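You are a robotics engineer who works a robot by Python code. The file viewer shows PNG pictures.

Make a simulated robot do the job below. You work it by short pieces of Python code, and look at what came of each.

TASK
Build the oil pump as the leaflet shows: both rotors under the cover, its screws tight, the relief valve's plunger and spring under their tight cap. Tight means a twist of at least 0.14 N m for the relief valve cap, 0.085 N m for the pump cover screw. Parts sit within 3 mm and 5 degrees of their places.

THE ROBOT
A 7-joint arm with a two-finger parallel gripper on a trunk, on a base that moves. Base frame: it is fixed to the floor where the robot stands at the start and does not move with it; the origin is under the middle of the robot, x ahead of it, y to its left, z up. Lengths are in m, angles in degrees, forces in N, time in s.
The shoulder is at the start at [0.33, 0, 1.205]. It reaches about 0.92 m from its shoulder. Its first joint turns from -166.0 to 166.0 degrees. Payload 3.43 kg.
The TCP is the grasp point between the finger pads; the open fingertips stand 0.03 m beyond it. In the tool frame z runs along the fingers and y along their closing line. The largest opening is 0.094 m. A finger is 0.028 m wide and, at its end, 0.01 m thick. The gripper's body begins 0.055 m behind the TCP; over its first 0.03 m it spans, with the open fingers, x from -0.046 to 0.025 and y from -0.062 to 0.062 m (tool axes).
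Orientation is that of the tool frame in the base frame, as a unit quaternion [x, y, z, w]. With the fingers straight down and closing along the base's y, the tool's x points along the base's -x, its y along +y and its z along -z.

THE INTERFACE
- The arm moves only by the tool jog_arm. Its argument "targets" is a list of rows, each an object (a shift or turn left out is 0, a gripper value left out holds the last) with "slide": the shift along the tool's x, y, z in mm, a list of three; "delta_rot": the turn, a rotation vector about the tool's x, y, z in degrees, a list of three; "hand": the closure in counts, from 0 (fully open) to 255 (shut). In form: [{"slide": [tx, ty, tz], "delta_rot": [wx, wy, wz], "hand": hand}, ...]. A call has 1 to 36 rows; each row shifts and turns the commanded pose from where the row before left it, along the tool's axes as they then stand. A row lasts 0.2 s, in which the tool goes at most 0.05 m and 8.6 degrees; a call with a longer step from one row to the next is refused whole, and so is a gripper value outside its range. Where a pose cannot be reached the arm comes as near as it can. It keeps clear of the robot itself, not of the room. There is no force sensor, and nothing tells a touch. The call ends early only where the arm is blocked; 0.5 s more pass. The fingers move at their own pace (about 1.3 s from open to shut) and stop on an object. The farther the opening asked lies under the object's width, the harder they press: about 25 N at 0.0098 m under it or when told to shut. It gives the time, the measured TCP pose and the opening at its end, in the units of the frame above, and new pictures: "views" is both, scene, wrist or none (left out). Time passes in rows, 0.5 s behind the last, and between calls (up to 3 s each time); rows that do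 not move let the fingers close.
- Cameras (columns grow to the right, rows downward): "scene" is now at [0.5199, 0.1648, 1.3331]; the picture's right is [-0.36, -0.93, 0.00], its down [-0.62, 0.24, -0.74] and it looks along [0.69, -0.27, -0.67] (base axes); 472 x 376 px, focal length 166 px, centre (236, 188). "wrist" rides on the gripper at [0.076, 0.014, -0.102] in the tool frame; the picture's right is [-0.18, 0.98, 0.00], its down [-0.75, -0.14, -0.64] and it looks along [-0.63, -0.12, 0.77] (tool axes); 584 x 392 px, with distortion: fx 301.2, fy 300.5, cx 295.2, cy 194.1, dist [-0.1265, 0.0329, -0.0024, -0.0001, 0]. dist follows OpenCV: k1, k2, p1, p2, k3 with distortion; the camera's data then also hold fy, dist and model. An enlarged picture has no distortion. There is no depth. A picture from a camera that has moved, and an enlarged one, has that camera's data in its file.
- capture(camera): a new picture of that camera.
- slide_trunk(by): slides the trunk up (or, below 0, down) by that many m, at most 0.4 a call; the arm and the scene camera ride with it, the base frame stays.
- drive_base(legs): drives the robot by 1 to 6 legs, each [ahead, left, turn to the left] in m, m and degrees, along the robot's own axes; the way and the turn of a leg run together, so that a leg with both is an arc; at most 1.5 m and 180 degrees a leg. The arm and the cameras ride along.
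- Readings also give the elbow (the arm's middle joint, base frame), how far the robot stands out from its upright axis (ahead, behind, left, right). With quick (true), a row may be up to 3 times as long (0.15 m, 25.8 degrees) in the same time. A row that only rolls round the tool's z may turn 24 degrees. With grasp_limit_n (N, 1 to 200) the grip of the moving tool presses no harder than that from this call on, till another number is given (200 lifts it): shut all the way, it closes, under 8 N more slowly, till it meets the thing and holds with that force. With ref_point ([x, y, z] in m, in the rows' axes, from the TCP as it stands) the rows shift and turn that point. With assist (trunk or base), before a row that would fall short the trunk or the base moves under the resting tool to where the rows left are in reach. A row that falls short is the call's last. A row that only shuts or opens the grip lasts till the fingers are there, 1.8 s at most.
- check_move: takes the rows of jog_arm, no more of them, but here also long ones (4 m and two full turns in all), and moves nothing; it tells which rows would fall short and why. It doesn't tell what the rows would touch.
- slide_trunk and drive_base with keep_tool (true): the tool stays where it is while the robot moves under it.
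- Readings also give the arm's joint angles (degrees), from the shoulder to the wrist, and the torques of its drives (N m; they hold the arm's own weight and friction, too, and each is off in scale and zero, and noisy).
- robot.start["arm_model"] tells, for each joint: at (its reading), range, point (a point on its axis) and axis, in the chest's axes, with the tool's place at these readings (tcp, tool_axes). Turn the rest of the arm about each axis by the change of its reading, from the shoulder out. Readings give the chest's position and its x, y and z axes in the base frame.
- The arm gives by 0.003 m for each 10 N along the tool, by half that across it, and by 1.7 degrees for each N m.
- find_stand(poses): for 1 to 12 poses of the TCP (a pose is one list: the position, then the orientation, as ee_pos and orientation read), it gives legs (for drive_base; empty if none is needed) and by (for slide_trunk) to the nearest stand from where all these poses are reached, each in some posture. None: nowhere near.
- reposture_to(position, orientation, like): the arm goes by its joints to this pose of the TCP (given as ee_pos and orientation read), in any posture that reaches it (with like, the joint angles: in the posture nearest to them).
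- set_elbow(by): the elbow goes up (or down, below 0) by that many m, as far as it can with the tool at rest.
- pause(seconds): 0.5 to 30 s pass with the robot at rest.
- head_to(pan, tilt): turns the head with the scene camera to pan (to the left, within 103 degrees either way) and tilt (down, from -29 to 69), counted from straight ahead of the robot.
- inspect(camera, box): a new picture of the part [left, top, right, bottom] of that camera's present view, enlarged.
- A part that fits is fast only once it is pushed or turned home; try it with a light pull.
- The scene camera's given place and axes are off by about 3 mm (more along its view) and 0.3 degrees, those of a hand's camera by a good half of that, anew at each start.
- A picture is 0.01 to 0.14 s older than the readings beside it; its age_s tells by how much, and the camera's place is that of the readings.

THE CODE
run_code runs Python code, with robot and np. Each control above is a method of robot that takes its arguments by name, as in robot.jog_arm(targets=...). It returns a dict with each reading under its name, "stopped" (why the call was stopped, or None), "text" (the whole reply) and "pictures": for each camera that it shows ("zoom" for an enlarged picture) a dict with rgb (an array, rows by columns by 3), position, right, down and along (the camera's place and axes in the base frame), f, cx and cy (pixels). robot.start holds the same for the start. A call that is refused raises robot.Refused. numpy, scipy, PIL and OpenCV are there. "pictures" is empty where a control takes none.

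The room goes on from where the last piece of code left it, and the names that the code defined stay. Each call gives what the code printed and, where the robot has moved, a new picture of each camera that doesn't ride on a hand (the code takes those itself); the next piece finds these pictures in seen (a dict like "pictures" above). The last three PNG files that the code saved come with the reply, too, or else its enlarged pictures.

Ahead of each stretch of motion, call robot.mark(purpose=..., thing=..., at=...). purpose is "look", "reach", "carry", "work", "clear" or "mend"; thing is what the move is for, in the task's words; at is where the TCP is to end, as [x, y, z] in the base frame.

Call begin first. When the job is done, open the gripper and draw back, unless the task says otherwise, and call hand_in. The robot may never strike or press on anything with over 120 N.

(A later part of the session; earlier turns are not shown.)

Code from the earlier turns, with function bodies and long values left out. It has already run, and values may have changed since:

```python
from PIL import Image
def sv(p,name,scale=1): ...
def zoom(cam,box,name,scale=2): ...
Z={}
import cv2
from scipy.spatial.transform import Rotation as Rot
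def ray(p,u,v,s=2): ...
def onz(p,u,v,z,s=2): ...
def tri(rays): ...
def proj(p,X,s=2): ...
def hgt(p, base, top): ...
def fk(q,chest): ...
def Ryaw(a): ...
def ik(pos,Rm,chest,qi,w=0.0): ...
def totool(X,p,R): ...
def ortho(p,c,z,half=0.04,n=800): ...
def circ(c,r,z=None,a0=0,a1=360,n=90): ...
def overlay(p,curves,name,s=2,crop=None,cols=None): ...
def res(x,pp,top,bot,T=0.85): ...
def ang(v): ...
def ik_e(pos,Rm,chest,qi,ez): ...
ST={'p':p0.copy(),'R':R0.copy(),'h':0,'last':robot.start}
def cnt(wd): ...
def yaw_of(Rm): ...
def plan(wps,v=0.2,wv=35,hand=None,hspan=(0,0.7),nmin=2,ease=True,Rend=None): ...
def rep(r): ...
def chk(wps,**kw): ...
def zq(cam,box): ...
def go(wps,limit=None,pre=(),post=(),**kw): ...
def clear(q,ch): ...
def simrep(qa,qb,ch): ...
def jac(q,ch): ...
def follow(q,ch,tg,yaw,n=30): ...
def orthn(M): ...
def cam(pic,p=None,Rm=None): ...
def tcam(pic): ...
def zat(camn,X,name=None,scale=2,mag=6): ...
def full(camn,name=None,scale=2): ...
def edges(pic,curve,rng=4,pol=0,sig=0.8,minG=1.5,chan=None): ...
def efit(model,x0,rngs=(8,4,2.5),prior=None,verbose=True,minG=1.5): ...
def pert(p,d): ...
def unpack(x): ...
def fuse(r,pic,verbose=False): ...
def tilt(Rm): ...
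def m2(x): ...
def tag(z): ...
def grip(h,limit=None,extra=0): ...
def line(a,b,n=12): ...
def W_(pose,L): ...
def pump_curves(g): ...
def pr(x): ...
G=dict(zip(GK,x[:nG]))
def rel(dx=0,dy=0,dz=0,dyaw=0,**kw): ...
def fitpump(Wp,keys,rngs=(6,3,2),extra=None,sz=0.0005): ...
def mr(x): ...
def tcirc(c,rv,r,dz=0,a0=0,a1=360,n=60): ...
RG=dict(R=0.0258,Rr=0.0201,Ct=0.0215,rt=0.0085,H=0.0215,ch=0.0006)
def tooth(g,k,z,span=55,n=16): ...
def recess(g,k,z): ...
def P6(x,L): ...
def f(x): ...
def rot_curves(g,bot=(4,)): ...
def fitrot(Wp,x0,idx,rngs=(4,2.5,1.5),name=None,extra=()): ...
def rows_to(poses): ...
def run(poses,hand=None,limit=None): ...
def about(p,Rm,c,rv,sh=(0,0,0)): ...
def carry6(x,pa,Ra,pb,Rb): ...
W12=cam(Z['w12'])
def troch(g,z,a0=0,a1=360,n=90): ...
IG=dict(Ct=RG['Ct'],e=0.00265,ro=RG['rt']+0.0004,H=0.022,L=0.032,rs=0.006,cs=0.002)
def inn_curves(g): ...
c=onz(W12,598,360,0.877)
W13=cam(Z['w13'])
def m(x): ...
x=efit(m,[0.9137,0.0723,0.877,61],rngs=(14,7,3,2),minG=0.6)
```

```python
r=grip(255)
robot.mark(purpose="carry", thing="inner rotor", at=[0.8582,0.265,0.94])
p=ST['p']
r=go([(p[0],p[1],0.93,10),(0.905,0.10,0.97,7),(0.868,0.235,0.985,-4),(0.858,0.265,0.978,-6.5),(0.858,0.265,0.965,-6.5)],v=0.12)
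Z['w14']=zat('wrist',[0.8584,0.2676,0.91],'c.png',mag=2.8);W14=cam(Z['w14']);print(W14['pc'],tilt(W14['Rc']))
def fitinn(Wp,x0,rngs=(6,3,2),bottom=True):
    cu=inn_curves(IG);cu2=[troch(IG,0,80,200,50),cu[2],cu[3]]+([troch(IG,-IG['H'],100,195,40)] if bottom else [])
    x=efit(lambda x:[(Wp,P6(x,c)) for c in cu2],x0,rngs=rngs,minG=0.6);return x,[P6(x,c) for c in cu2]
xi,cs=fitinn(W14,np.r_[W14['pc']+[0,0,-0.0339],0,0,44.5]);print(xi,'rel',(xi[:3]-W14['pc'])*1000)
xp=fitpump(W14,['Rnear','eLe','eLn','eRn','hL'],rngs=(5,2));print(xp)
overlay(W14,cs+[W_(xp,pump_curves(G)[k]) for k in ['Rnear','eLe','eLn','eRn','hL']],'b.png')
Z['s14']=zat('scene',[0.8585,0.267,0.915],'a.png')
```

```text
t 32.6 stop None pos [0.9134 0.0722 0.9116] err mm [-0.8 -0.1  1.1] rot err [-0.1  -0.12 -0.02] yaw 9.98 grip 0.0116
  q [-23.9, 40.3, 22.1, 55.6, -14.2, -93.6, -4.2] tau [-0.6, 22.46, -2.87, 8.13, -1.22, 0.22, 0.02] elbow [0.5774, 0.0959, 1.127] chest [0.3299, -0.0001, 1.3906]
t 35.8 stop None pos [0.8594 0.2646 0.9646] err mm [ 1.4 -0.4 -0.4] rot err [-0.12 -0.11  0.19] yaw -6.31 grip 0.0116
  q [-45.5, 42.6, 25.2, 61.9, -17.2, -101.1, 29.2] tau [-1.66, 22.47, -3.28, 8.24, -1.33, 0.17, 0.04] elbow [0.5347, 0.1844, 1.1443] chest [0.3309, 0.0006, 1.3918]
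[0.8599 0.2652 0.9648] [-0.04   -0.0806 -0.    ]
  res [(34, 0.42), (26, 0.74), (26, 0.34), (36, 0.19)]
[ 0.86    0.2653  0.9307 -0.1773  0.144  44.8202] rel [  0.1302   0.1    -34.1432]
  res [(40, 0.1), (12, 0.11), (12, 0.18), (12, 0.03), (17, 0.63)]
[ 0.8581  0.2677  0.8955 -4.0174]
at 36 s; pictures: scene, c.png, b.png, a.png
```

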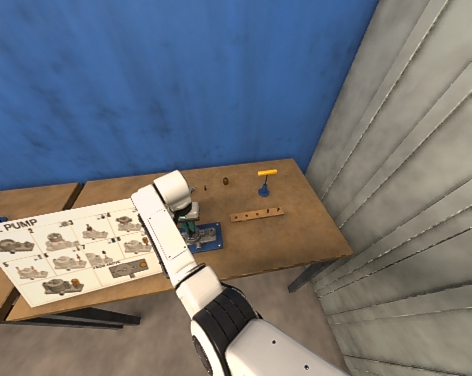

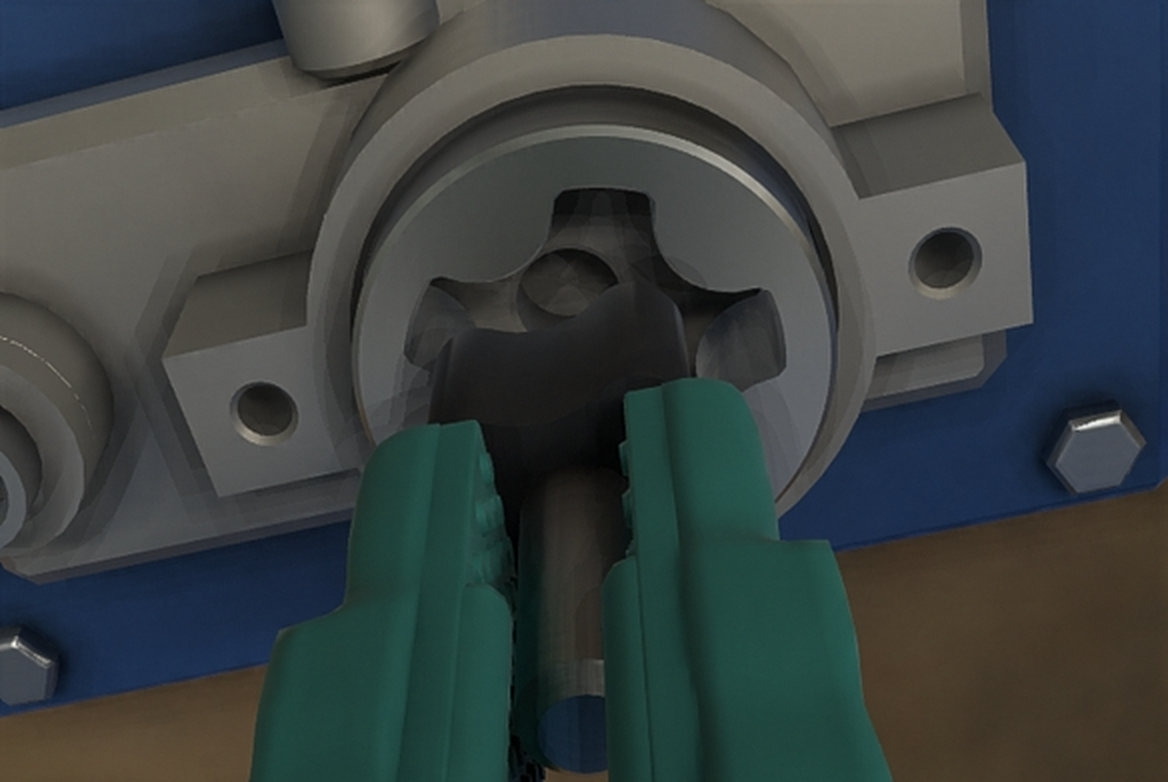

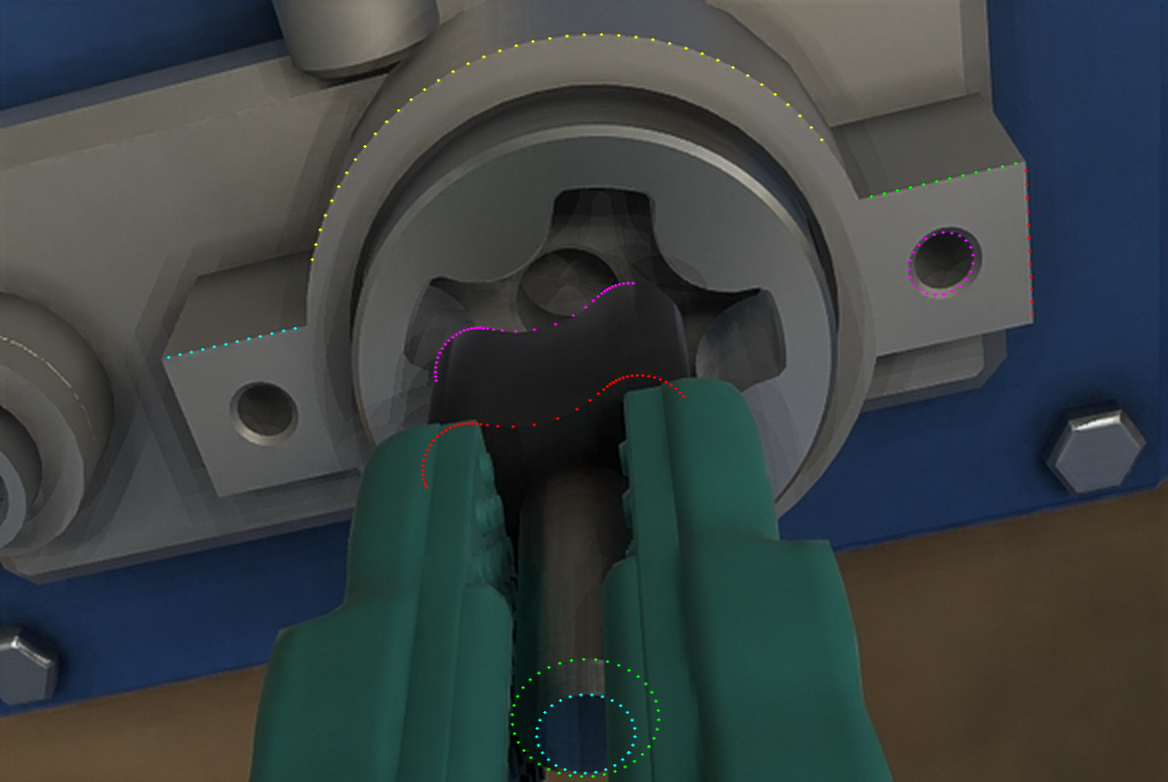

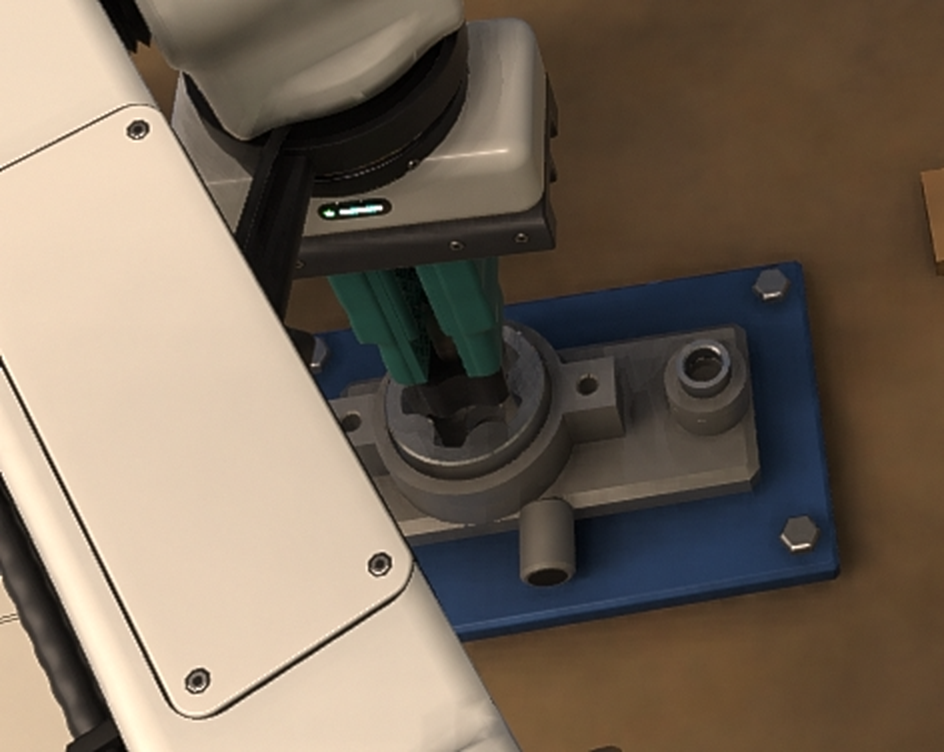

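```python
def m(x): return [(W14,W_(xp,circ([x[0],x[1],0],x[4],n=30))),(W14,W_(xp,circ([x[2],x[3],0],x[4],n=30)))]
for q in [(945,263),(264,413),(982,258),(909,268)]: print(Rot.from_euler('z',-xp[3],degrees=True).apply(onz(W14,*q,xp[2])-xp[:3])*1000)
x=efit(m,[0,0.039,0,-0.039,0.004],rngs=(1.5,1.2),minG=0.6);print('holes',x*1000)
G.update(a=0.039,rh=0.004)
def target(xp,L): return W_(xp,[L])[0]
off=(target(xp,[0,-G['e'],0])[:2]-xi[:2])*1000;print(off)
r=rel(off[0],off[1],-1.5,v=0.01,nmin=3)
def chk_inn(name,prev):
    Wp=cam(zat('wrist',[0.8584,0.2676,0.905],mag=2.8));print(Wp['pc'],tilt(Wp['Rc']))
    xi,cs=fitinn(Wp,np.r_[Wp['pc']+[0,0,-0.034],0,0,prev[5]]);print(xi,'rel',(xi[:3]-Wp['pc'])*1000)
    xp=fitpump(Wp,['Rnear','eLe','eLn','eRn','eRe'],rngs=(5,2));print(xp,'off',(target(xp,[0,-G['e'],0])[:2]-xi[:2])*1000)
    overlay(Wp,cs+[W_(xp,pump_curves(G)[k]) for k in ['Rnear','eLe','eLn','eRn','hL','hR']],name);return Wp,xi,xp
W15,xi,xp=chk_inn('b.png',xi)
```

```text
[-0.0394 38.9909  0.    ]
[ -0.1369 -38.8797   0.    ]
[ 0.3147 42.9315  0.    ]
[-0.3702 35.1402  0.    ]
  res [(30, 0.05), (30, 0.09)]
holes [  0.0336  39.0023   0.0244 -38.9473   3.9498]
[-2.1268 -0.2054]
t 36.6 stop None pos [0.8567 0.2647 0.9634] err mm [ 0.83 -0.09 -0.1 ] rot err [-0.12 -0.11  0.19] yaw -6.31 grip 0.0116
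  q [-45.9, 42.1, 25.4, 62.7, -17.2, -101.3, 29.3] tau [-1.39, 22.62, -3.58, 8.65, -1.32, 0.23, 0.01] elbow [0.5332, 0.1864, 1.1405] chest [0.3309, 0.0006, 1.3918]
[0.857  0.2649 0.9643] [-0.067  -0.1011 -0.0001]
  res [(36, 0.51), (30, 1.0), (24, 0.82), (37, 0.27)]
[ 0.8573  0.2649  0.9298 -0.1143  0.1206 44.4027] rel [  0.263   -0.0224 -34.4703]
  res [(40, 0.1), (12, 0.06), (12, 0.1), (12, 0.09), (12, 0.09)]
[ 0.858   0.2677  0.8959 -4.0952] off [0.5366 0.1915]
at 37 s; pictures: scene, b.png
```

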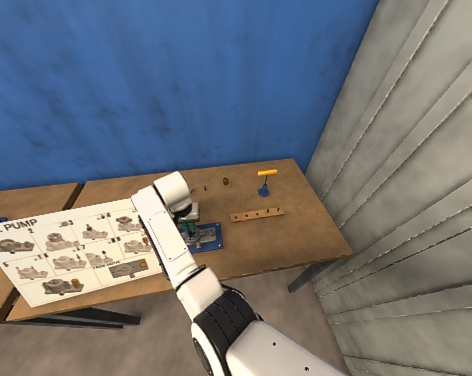

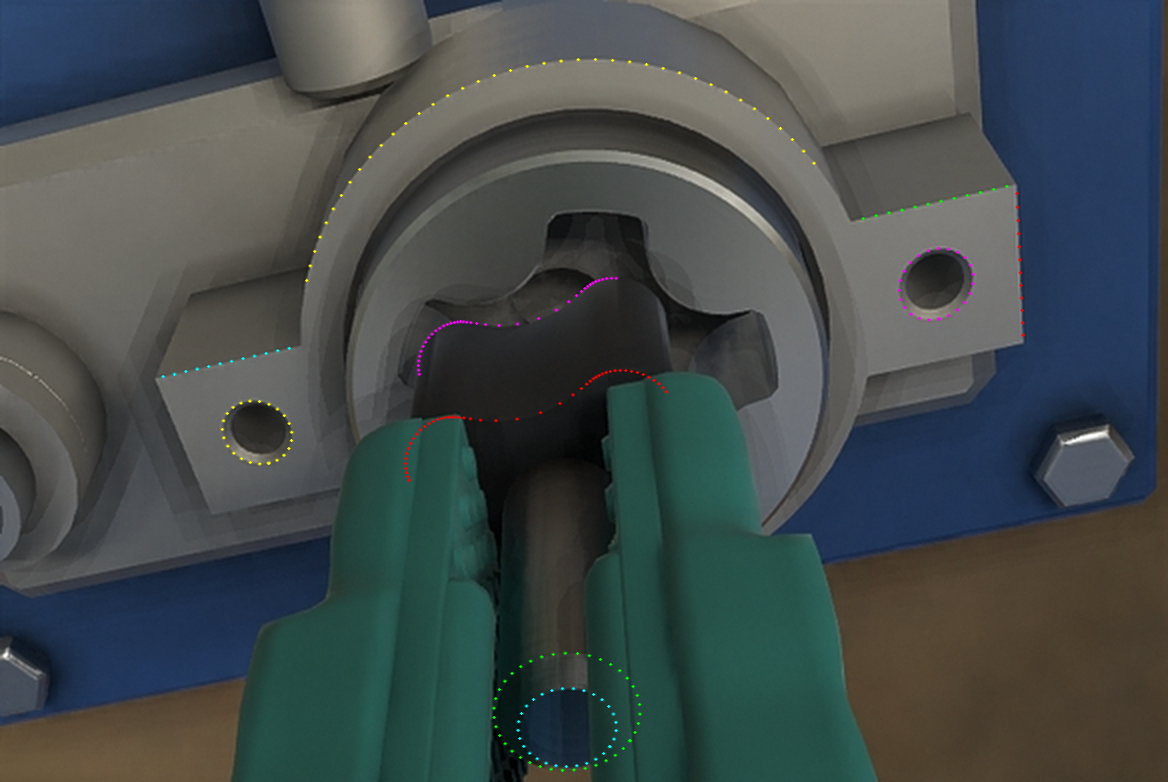

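```python
r=rel(0.2,0.15,-12.5,v=0.015)
W16,xi,xp=chk_inn('b.png',xi)
```

```text
t 38.1 stop None pos [0.8574 0.2653 0.9603] err mm [1.33 0.36 9.3 ] rot err [-0.48 -0.32  0.08] yaw -6.42 grip 0.0112
  q [-45.7, 42.2, 25.1, 61.5, -17.3, -100.4, 29.7] tau [-1.96, 12.94, -0.77, 2.12, 0.54, 0.41, -0.02] elbow [0.5342, 0.1851, 1.1411] chest [0.3304, 0.0003, 1.3921]
[0.8582 0.2658 0.9605] [-0.4047 -0.3077 -0.0011]
  res [(28, 0.7), (26, 0.62), (24, 0.36), (28, 0.48)]
[ 0.8579  0.2662  0.9253  0.7974  2.6981 46.6446] rel [ -0.2155   0.4046 -35.1938]
  res [(40, 0.1), (12, 0.1), (12, 0.12), (12, 0.11), (12, 0.08)]
[ 0.858   0.2675  0.8953 -4.0215] off [-0.1727 -1.3508]
at 38 s; pictures: scene, b.png
```

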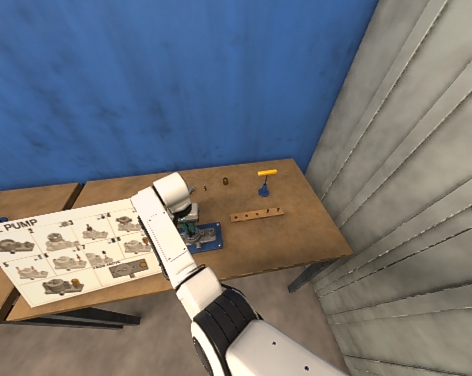

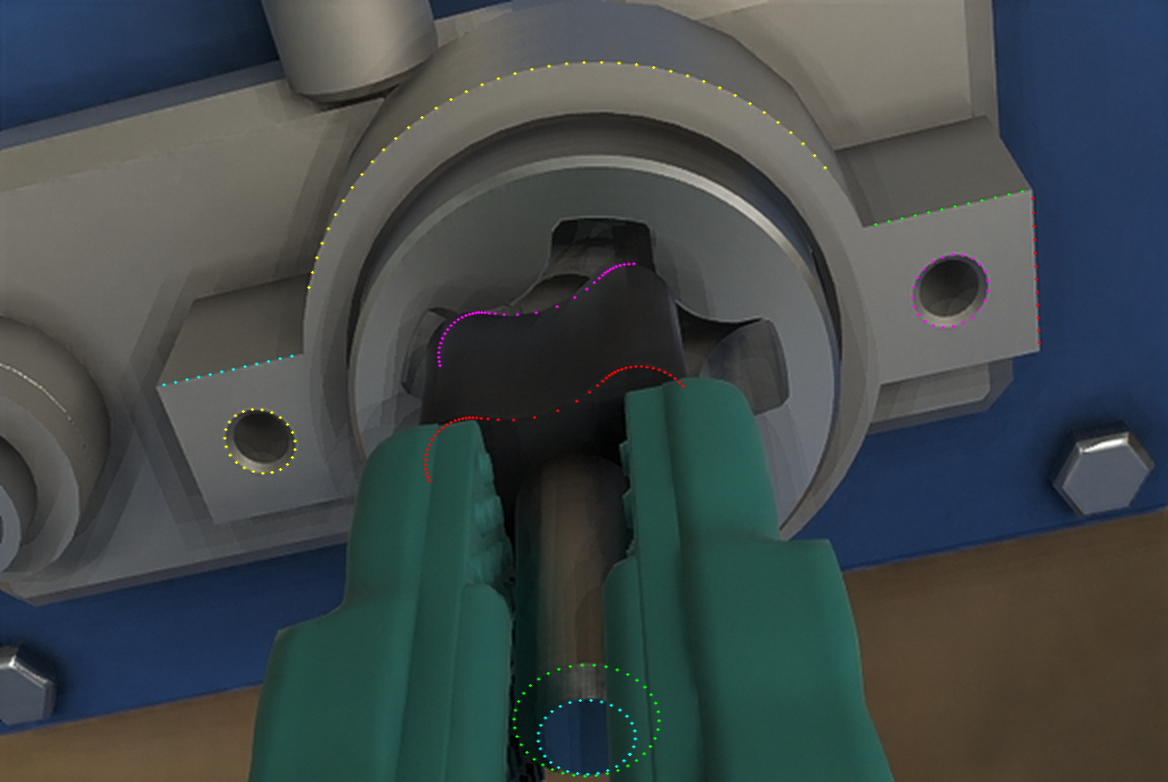

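```python
def orthoplot(p,c,z,curves,half=0.03,n=760,gain=1.8):
    im=np.clip(ortho(p,c,z,half,n)*gain,0,255).astype('u1');cols=[(255,0,0),(0,255,0),(0,255,255),(255,0,255),(255,255,0)]
    for i,cu in enumerate(curves):
        for X in cu:
            u=(c[1]-X[1])/half*n/2+n/2-.5;v=(c[0]-X[0])/half*n/2+n/2-.5;cv2.circle(im,(int(u*16),int(v*16)),16,cols[i%5],-1,cv2.LINE_AA,4)
    return im
def outer_prof(xo): return np.vstack([P6(xo,c) for c in [tooth(RG,k,0,span=70) for k in range(5)]+[recess(RG,k,0) for k in range(5)]])
res_=[]
for Wp in (W15,W16):
    cu=rot_curves(RG);idx=[1,3,4,9]
    xo=efit(lambda x:[(Wp,P6(np.r_[x[:2],0.906,0,0,x[2]],c)) for c in [cu[1],tooth(RG,2,0)[8:],recess(RG,2,0),recess(RG,1,0),recess(RG,3,0),tooth(RG,1,0)[:6]]],[0.858,0.2677,16.8],rngs=(4,2),minG=0.6);print('outer',xo);res_.append(np.r_[xo[:2],0.906,0,0,xo[2]])
ims=[orthoplot(W15,[0.858,0.2677],0.906,[outer_prof(res_[0]),P6(np.array([0.8573,0.2649,0.9298,-0.11,0.12,44.4]),troch(IG,-IG['H'],n=200))],n=580),
     orthoplot(W16,[0.858,0.2677],0.906,[outer_prof(res_[1]),P6(xi,troch(IG,-IG['H'],n=200))],n=580)]
Image.fromarray(np.hstack(ims)).save('a.png')
z=zat('wrist',[0.848,0.2676,0.906],mag=6);Image.fromarray(np.clip(np.array(Image.fromarray(z['rgb']).resize((1168,784),Image.LANCZOS))*1.8,0,255).astype('u1')).save('b.png')
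z=zat('scene',[0.8585,0.267,0.91],mag=10);Image.fromarray(np.clip(np.array(Image.fromarray(z['rgb']).resize((944,752),Image.LANCZOS))*1.5,0,255).astype('u1')).save('c.png')
```

```text
res [(40, 0.12), (8, 1.12), (7, 1.02), (7, 0.41), (7, 0.88), (5, 1.48)]
outer [ 0.8577  0.2678 16.5595]
  res [(40, 0.11), (8, 0.91), (7, 0.86), (7, 0.35), (7, 0.61), (5, 1.71)]
outer [ 0.8575  0.2676 16.3246]
at 38 s; pictures: a.png, b.png, c.png
```

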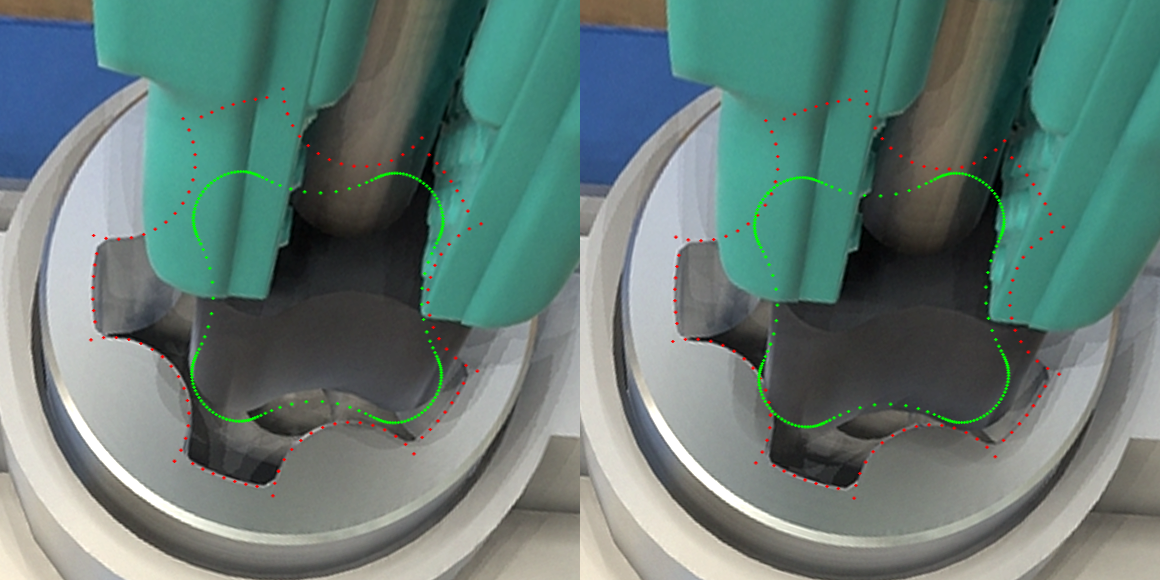

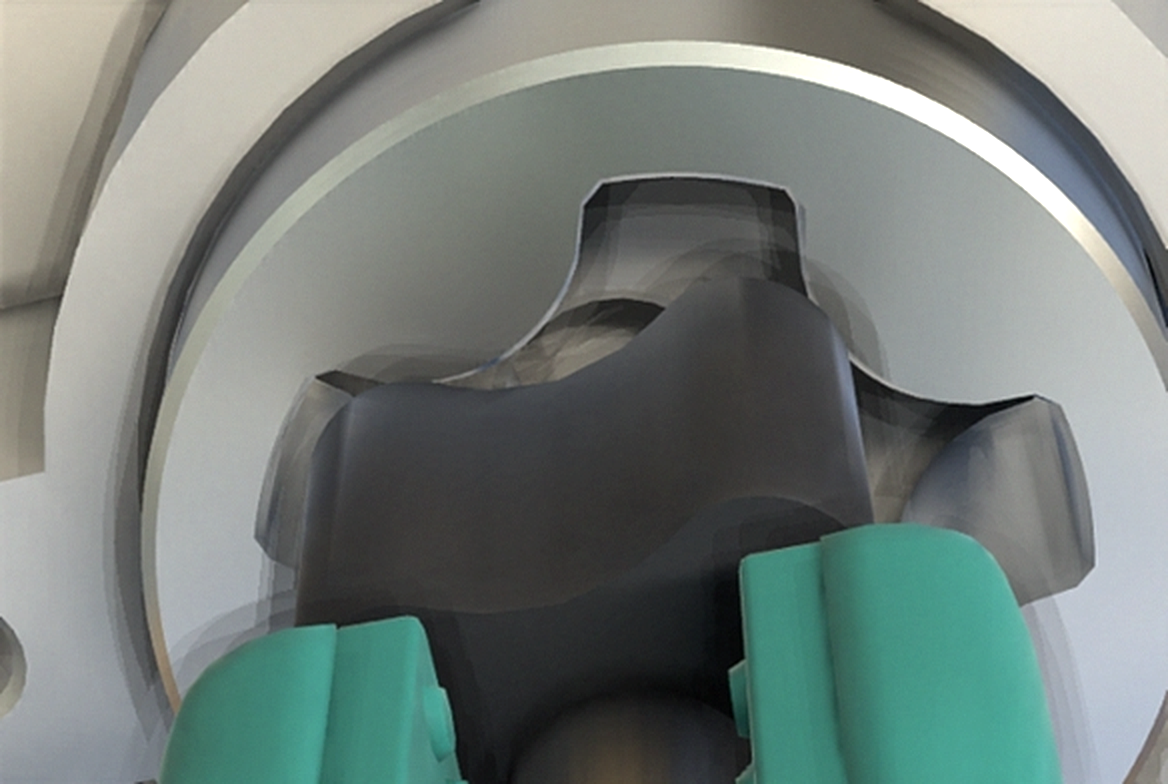

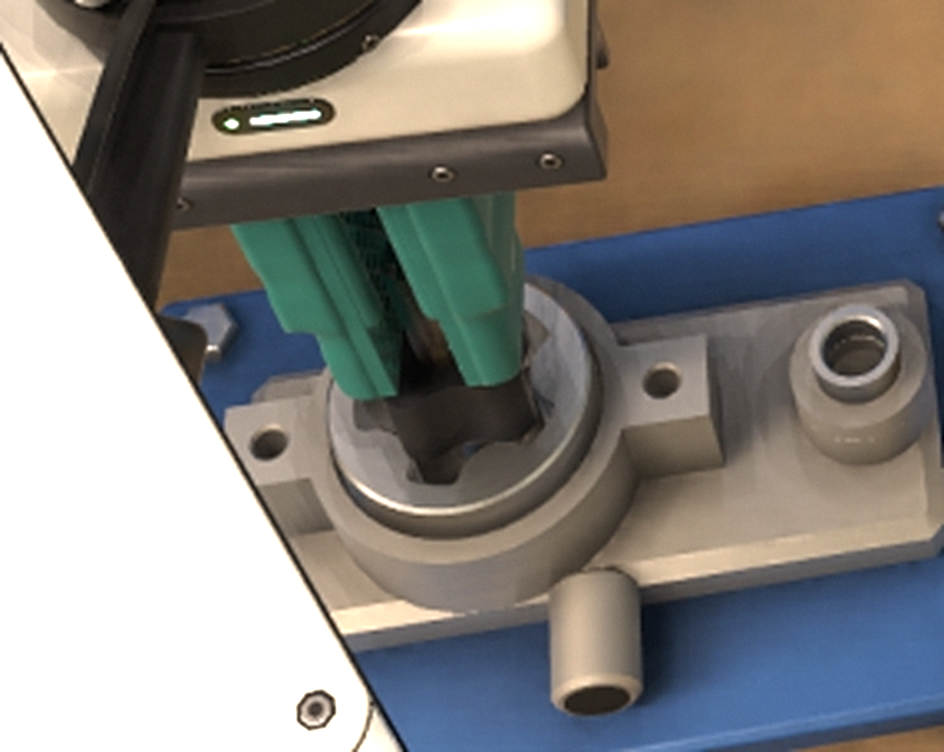

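```python
robot.mark(purpose="mend", thing="inner rotor", at=[0.857,0.2645,0.9625])
p=ST['p'].copy();r=run([(p+np.array(d)*1e-3,ST['R']) for d in ([0,0,3],[0,0,7],[0.1,-0.2,10],[0.3,-0.6,11.5])])
def bright(p,g=1.8):
    q=dict(p);q['rgb']=np.clip(p['rgb'].astype(float)*g,0,255).astype('u1');return q
W17=cam(zat('wrist',[0.8584,0.2676,0.912],mag=2.8));W17z=cam(zat('wrist',[0.852,0.265,0.915],mag=5));W17t=cam(zat('wrist',ST['pm']+[0,0,-0.006],mag=6));print(W17['pc'],tilt(W17['Rc']))
sv(bright(W17z,2.2),'a.png',2);sv(bright(W17t,2.2),'c.png',2)
xp=fitpump(W17,['Rnear','eLe','eLn','eRn','eRe'],rngs=(5,2));print(xp)
```

```text
t 39.2 stop None pos [0.8567 0.2649 0.962 ] err mm [ 0.33  0.56 -0.5 ] rot err [-0.11  0.01  0.19] yaw -6.31 grip 0.0112
  q [-45.8, 42.0, 25.2, 62.6, -17.0, -101.2, 29.3] tau [-0.49, 23.38, -3.92, 7.88, -1.49, 0.21, 0.04] elbow [0.5332, 0.1853, 1.1407] chest [0.3309, 0.0007, 1.3917]
[0.8574 0.2651 0.9625] [-0.0803 -0.1044 -0.0001]
  res [(40, 0.1), (12, 0.1), (12, 0.11), (12, 0.1), (12, 0.06)]
[ 0.8585  0.2676  0.895  -4.0436]
at 39 s; pictures: scene, a.png, c.png
```

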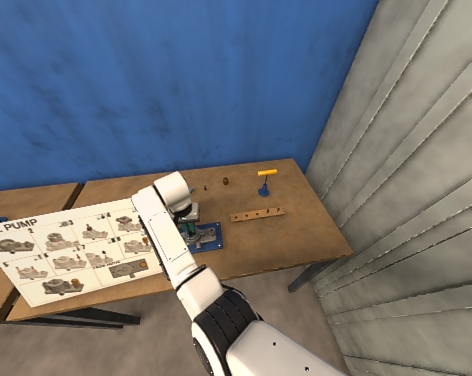

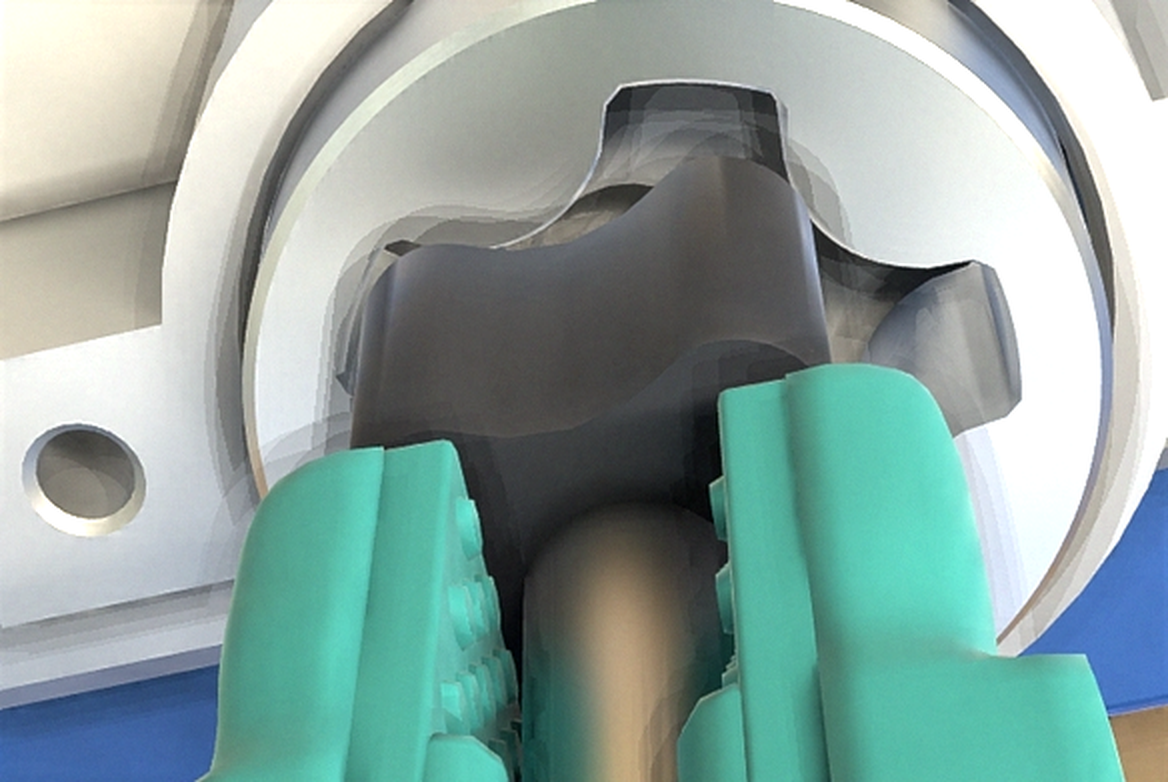

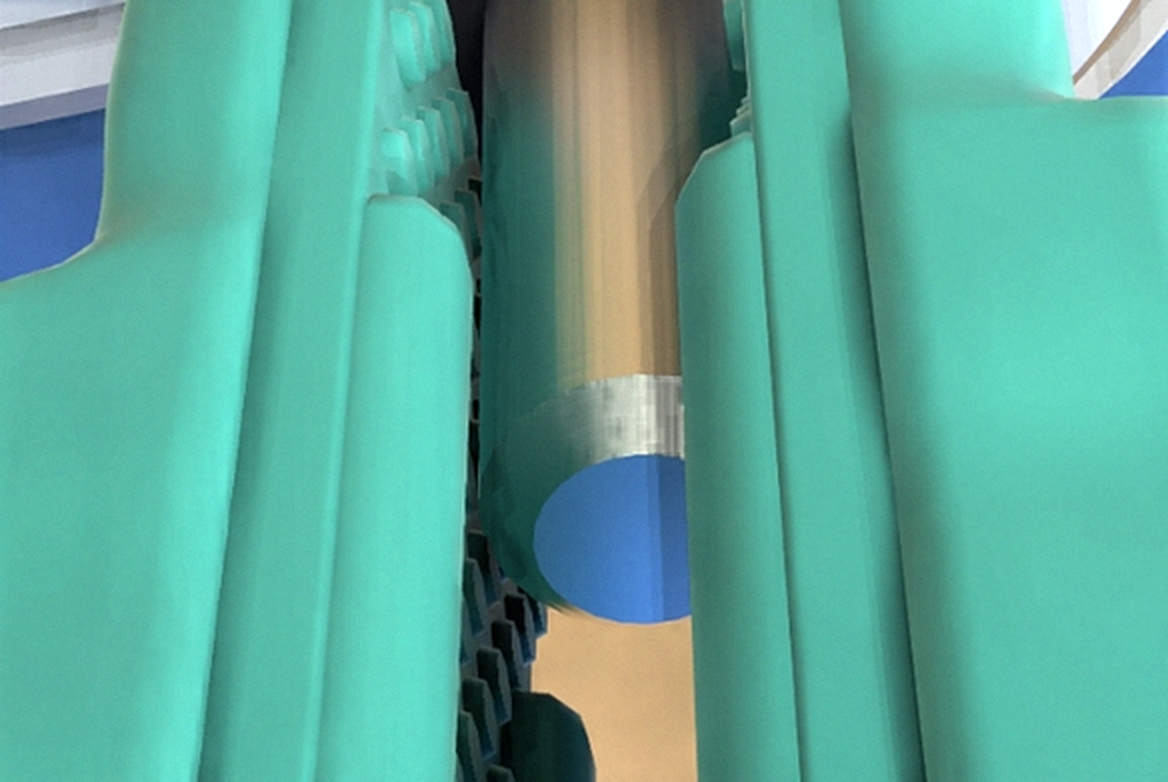

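```python
def sil(Wp,x,r,z0,z1,side,n=14):
    a=P6(x,[[0,0,z0],[0,0,z1]]);d=a[1]-a[0];d/=np.linalg.norm(d);v=a[0]-Wp['position'];v-=d*(v@d);L=np.linalg.norm(v);v/=L
    o=side*np.cross(d,v)*r*np.sqrt(1-(r/L)**2)-v*r*r/L;return line(a[0]+o,a[1]+o,n)
def inn_model(Wz,Wt,x):
    return [(Wz,P6(x,troch(IG,0,92,160,40))),(Wz,P6(x,troch(IG,-IG['H'],88,190,50))),(Wt,P6(x,circ([0,0,IG['L']+IG['cs']],IG['rs']-IG['cs'],a0=100,a1=330,n=30))),
            (Wt,P6(x,circ([0,0,IG['L']],IG['rs'],a0=112,a1=160,n=12))),(Wz,sil(Wz,x,IG['rs'],0.002,0.014,-1))]
x0=np.r_[W17['pc']+[-0.0003,0.0002,-0.0345],0.5,2,46]
Bz,Bt=bright(W17z,2.2),bright(W17t,2.2)
xi=efit(lambda x:inn_model(Bz,Bt,x),x0,rngs=(10,5,3,2),minG=0.6);print(xi,'rel',(xi[:3]-W17['pc'])*1000,'bottom',P6(xi,[[0,0,-IG['H']]]))
cs=[a[1] for a in inn_model(Bz,Bt,xi)]
xo=efit(lambda x:[(Bz,P6(np.r_[x[:2],x[3],0,0,x[2]],c)) for c in [circ([0,0,-RG['ch']],RG['R'],a0=90,a1=225,n=40),circ([0,0,0],RG['R']-RG['ch'],a0=90,a1=225,n=40),recess(RG,2,0),recess(RG,1,0)]],[0.858,0.2677,16.5,0.9055],rngs=(4,2),minG=0.6);print('outer',xo)
xo6=np.r_[xo[:2],xo[3],0,0,xo[2]]
overlay(Bz,cs+[outer_prof(xo6)],'a.png');overlay(Bt,cs,'c.png')
```

```text
res [(39, 0.43), (46, 0.26), (28, 0.13), (12, 0.2), (13, 0.21)]
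[ 0.856   0.2654  0.929  -0.019   2.8598 46.0008] rel [ -1.4376   0.3438 -33.5322] bottom [[0.8549 0.2654 0.9079]]
  res [(26, 1.33), (33, 0.52), (0, None), (7, 0.08)]
outer [ 0.8576  0.2677 20.3866  0.9061]
at 39 s; pictures: a.png, c.png
```

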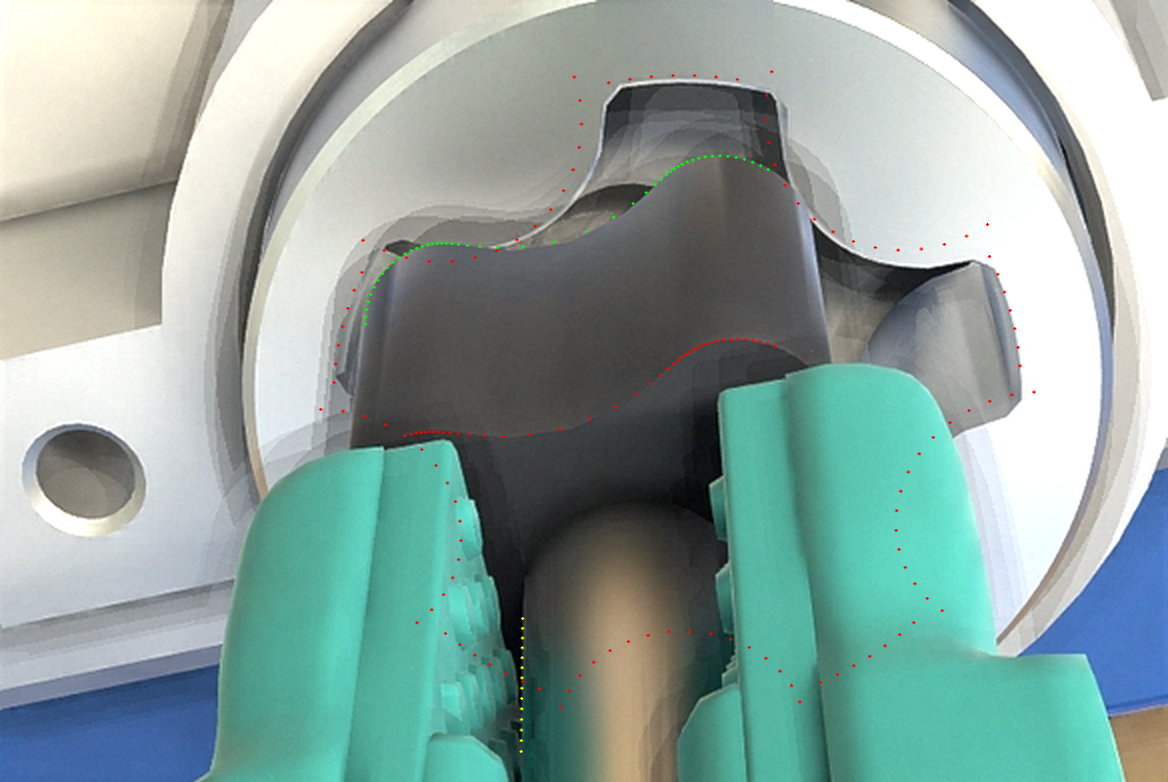

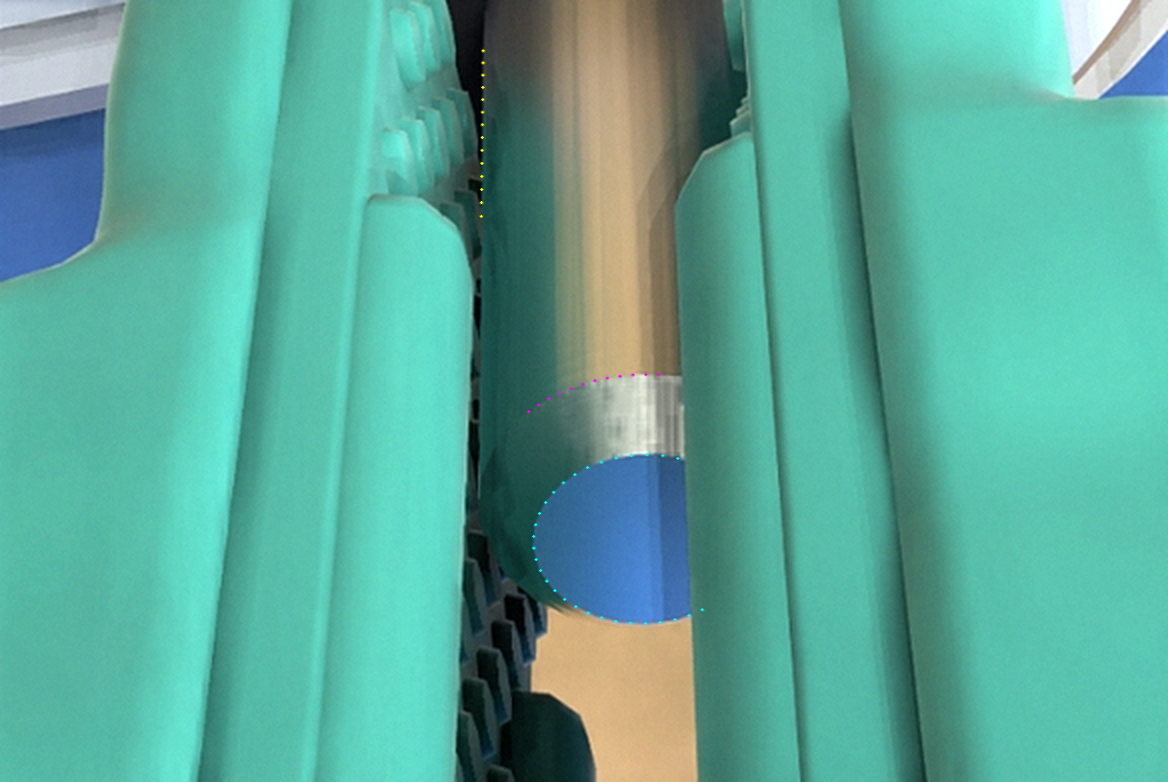

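```python
bot_=P6(xi,[[0,0,-IG['H']]])[0];tg=target(xp,[0,-G['e'],0]);sh=np.r_[(tg[:2]-bot_[:2])*1000-[0.3,0.1],-0.3];print(sh)
rv=np.array([-xi[3],-xi[4],44.2-xi[5]])
c=bot_+ST['p']-W17['pc']
poses=[about(ST['p'],ST['R'],c,rv*a,sh*a) for a in (0.2,0.5,0.8,1)]
robot.mark(purpose="mend", thing="inner rotor", at=[float(a) for a in poses[-1][0]])
r=run(poses)
def look_inn(prevW,prevx,name='a.png'):
    Wp=cam(zat('wrist',[0.8584,0.2676,0.905],mag=2.8));Wz=cam(zat('wrist',[0.852,0.265,0.912],mag=5));Wt=cam(zat('wrist',ST['pm']+[0,0,-0.006],mag=6));print(Wp['pc'],tilt(Wp['Rc']))
    xp=fitpump(Wp,['Rnear','eLe','eLn','eRn','eRe'],rngs=(5,2));print('pump',xp)
    Bz,Bt=bright(Wz,2.0),bright(Wt,2.0)
    xi=efit(lambda x:inn_model(Bz,Bt,x),carry6(prevx,prevW['pc'],prevW['Rc'],Wp['pc'],Wp['Rc']),rngs=(6,3,2),minG=0.6);b=P6(xi,[[0,0,-IG['H']]])[0];print('inner',xi,'bottom',b,'off',(target(xp,[0,-G['e'],0])[:2]-b[:2])*1000)
    xo=efit(lambda x:[(Wz,P6(np.r_[x[:2],xp[2]+0.0104,0,0,x[2]],c)) for c in [circ([0,0,-RG['ch']],RG['R'],a0=100,a1=215,n=40),tooth(RG,2,0)[:5],tooth(RG,1,0)[-4:],tooth(RG,1,0)[:6],recess(RG,2,0),recess(RG,1,0)]],[xp[0]-0.0003,xp[1],16.5],rngs=(5,3),minG=0.6);print('outer',xo,'off to outer',(xo[:2]+[-0.00019,-0.00264]-b[:2])*1000)
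    xo6=np.r_[xo[:2],xp[2]+0.0104,0,0,xo[2]]
    im=orthoplot(Wz,xp,xo6[2],[outer_prof(xo6),P6(xi,troch(IG,-IG['H'],n=200))],half=0.024,n=760);Image.fromarray(im).save(name)
    sv(bright(Wz,1.8),'b.png',2)
    return Wp,xi,xp,xo6
W18,xi,xp,xo6=look_inn(W17,xi)
```

```text
[ 3.0577 -0.5809 -0.3   ]
t 40.3 stop None pos [0.8563 0.2635 0.9625] err mm [-0.39 -0.21  0.24] rot err [0.16 0.09 0.27] yaw -8.05 grip 0.0112
  q [-47.0, 40.1, 25.6, 65.7, -17.6, -99.9, 31.1] tau [-1.16, 22.24, -3.31, 8.21, -1.3, 0.25, 0.06] elbow [0.5217, 0.1834, 1.1291] chest [0.3309, 0.0006, 1.3918]
[0.8563 0.2632 0.9622] [ 0.1354 -2.7449  0.0123]
  res [(40, 0.15), (12, 0.1), (12, 0.1), (12, 0.11), (12, 0.0)]
pump [ 0.8579  0.2674  0.8954 -4.0254]
  res [(39, 0.45), (47, 0.21), (28, 0.09), (9, 0.3), (11, 0.36)]
inner [ 0.8563  0.2637  0.9288  0.2399  0.1425 44.1345] bottom [0.8563 0.2638 0.9076] off [1.4017 0.9504]
  res [(24, 0.29), (4, 0.95), (4, 0.55), (5, 1.7), (7, 1.3), (7, 1.03)]
outer [ 0.8574  0.2674 16.9965] off to outer [0.9837 0.9469]
at 40 s; pictures: scene, a.png, b.png
```

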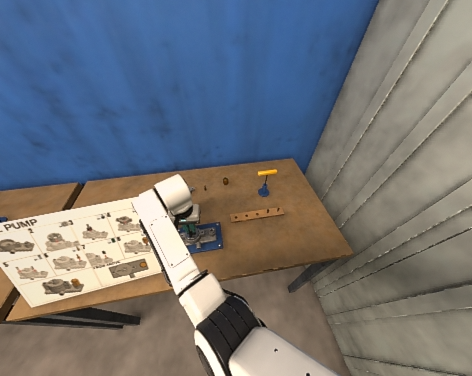

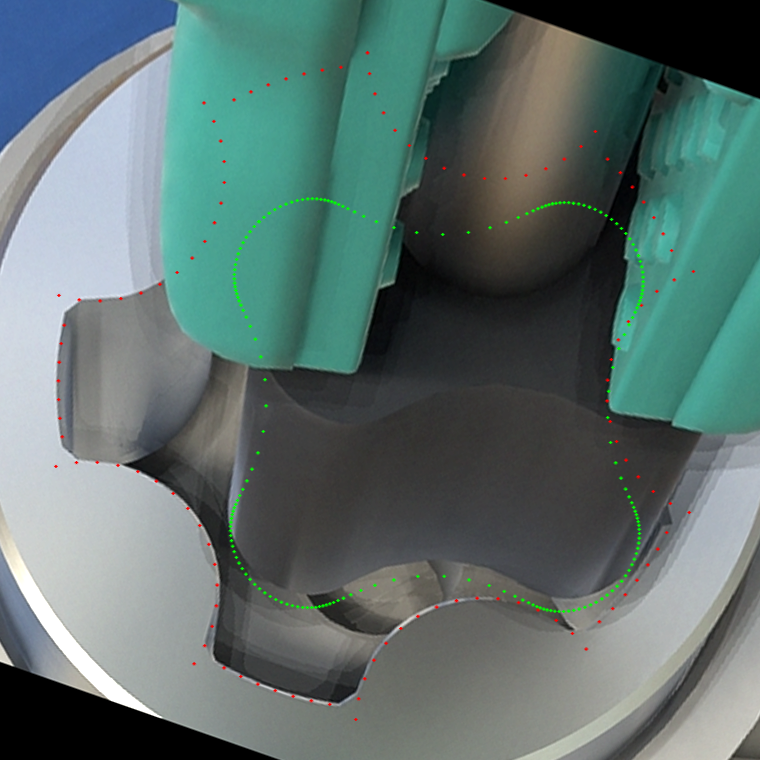

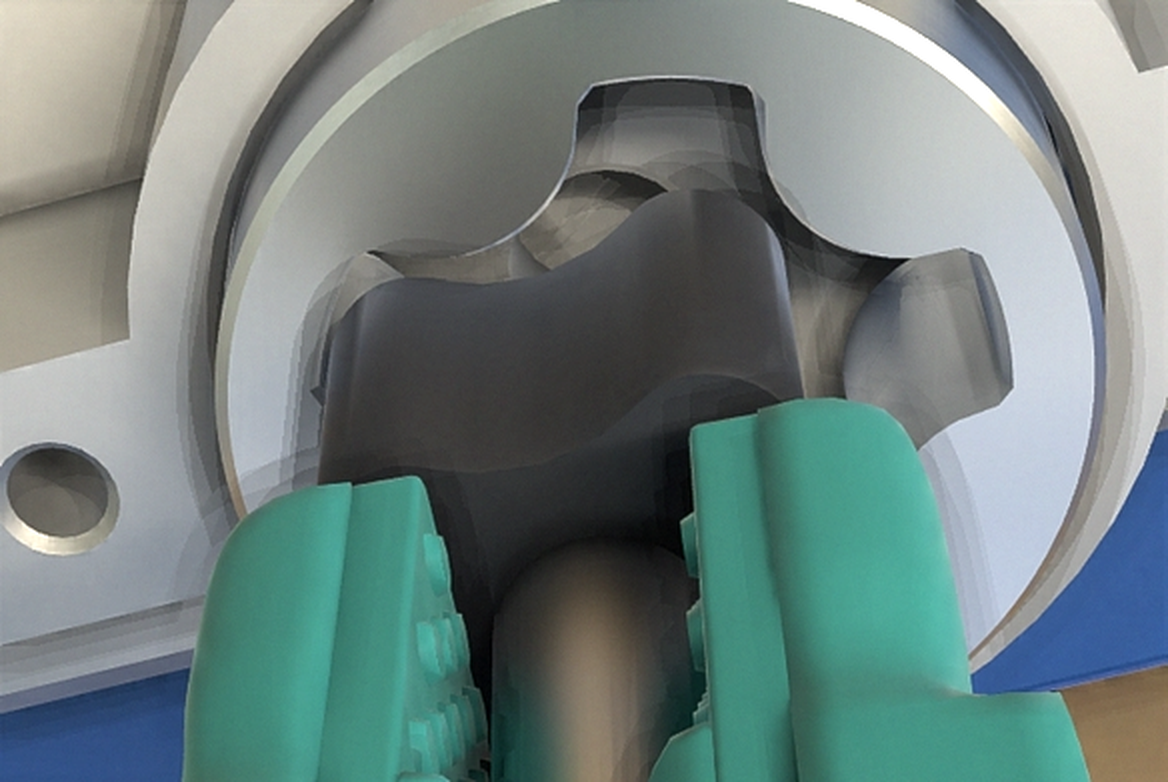

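```python
def nudge(steps):
    p=ST['p'].copy();return run([(p+np.array(d)*1e-3,ST['R']) for d in steps])
r=nudge([[0.6,0.4,0],[1.0,0.65,-0.5],[1.0,0.65,-1.5],[1.0,0.65,-2.4],[1.0,0.65,-3]])
W19,xi,xp,xo6=look_inn(W18,xi)
```

```text
t 41.5 stop None pos [0.857  0.2642 0.9596] err mm [-0.69 -0.16  0.34] rot err [0.06 0.21 0.16] yaw -8.16 grip 0.0112
  q [-46.7, 40.6, 25.4, 64.5, -17.6, -99.2, 31.4] tau [-0.45, 22.86, -3.81, 8.09, -1.28, 0.54, 0.12] elbow [0.5241, 0.18, 1.1325] chest [0.3309, 0.0006, 1.3918]
[0.8582 0.265  0.9598] [ 0.0678 -2.7103  0.0105]
  res [(40, 0.1), (12, 0.11), (12, 0.1), (12, 0.1), (12, 0.09)]
pump [ 0.8579  0.2674  0.8954 -4.0686]
  res [(39, 0.4), (49, 0.2), (29, 0.14), (10, 0.59), (11, 0.27)]
inner [ 0.8583  0.2654  0.9263  0.2034  0.2221 44.0894] bottom [0.8582 0.2655 0.9052] off [-0.4871 -0.7118]
  res [(23, 0.42), (5, 1.1), (4, 0.98), (6, 0.67), (7, 0.96), (7, 1.43)]
outer [ 0.8577  0.2675 17.3857] off to outer [-0.7322 -0.6205]
at 42 s; pictures: scene, a.png, b.png
```

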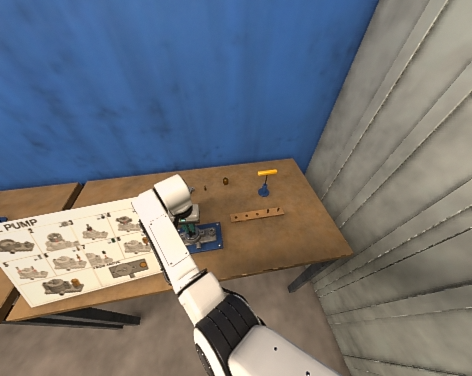

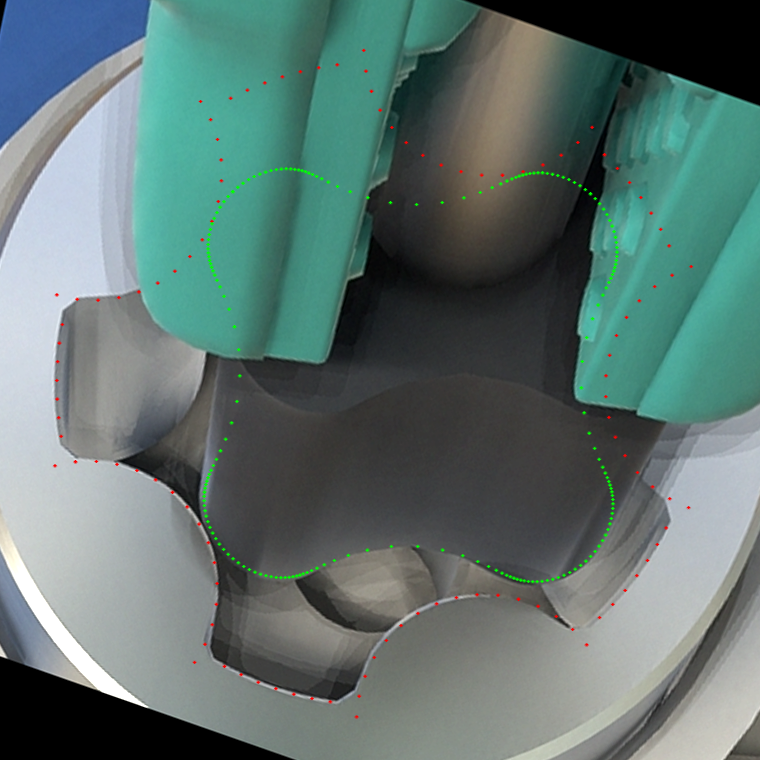

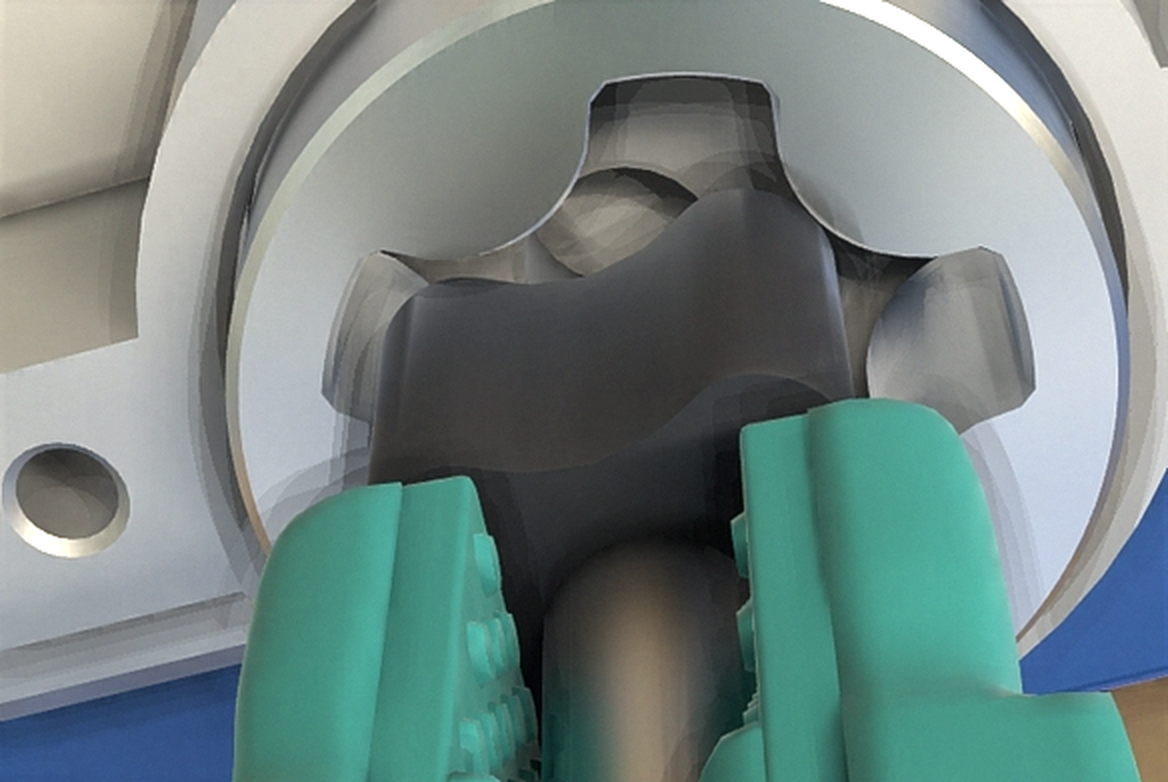

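```python
r=nudge([[-0.3,-0.4,-0.3],[-0.35,-0.45,-1.2],[-0.35,-0.45,-2.2],[-0.35,-0.45,-3]])
W20,xi,xp,xo6=look_inn(W19,xi)
```

```text
t 42.6 stop None pos [0.8577 0.2646 0.954 ] err mm [ 0.36  0.69 -2.26] rot err [0.16 0.09 0.27] yaw -8.05 grip 0.0112
  q [-46.7, 40.2, 25.4, 64.4, -17.4, -98.7, 31.4] tau [-0.33, 23.24, -3.58, 7.91, -1.39, 0.4, 0.04] elbow [0.5248, 0.1823, 1.1298] chest [0.3309, 0.0006, 1.3918]
[0.8578 0.2647 0.9551] [ 0.2076 -2.7885  0.0143]
  res [(40, 0.15), (12, 0.05), (12, 0.05), (12, 0.1), (12, 0.13)]
pump [ 0.858   0.2681  0.8944 -4.0385]
  res [(37, 0.46), (46, 0.36), (26, 0.16), (10, 0.21), (12, 0.29)]
inner [ 0.8578  0.2653  0.9218  0.2901  0.0328 44.3148] bottom [0.8578 0.2654 0.9007] off [0.0209 0.1019]
  res [(21, 0.18), (4, 0.14), (4, 0.14), (5, 0.17), (7, 1.3), (7, 0.74)]
outer [ 0.858   0.2681 17.6589] off to outer [0.0799 0.106 ]
at 43 s; pictures: scene, a.png, b.png
```

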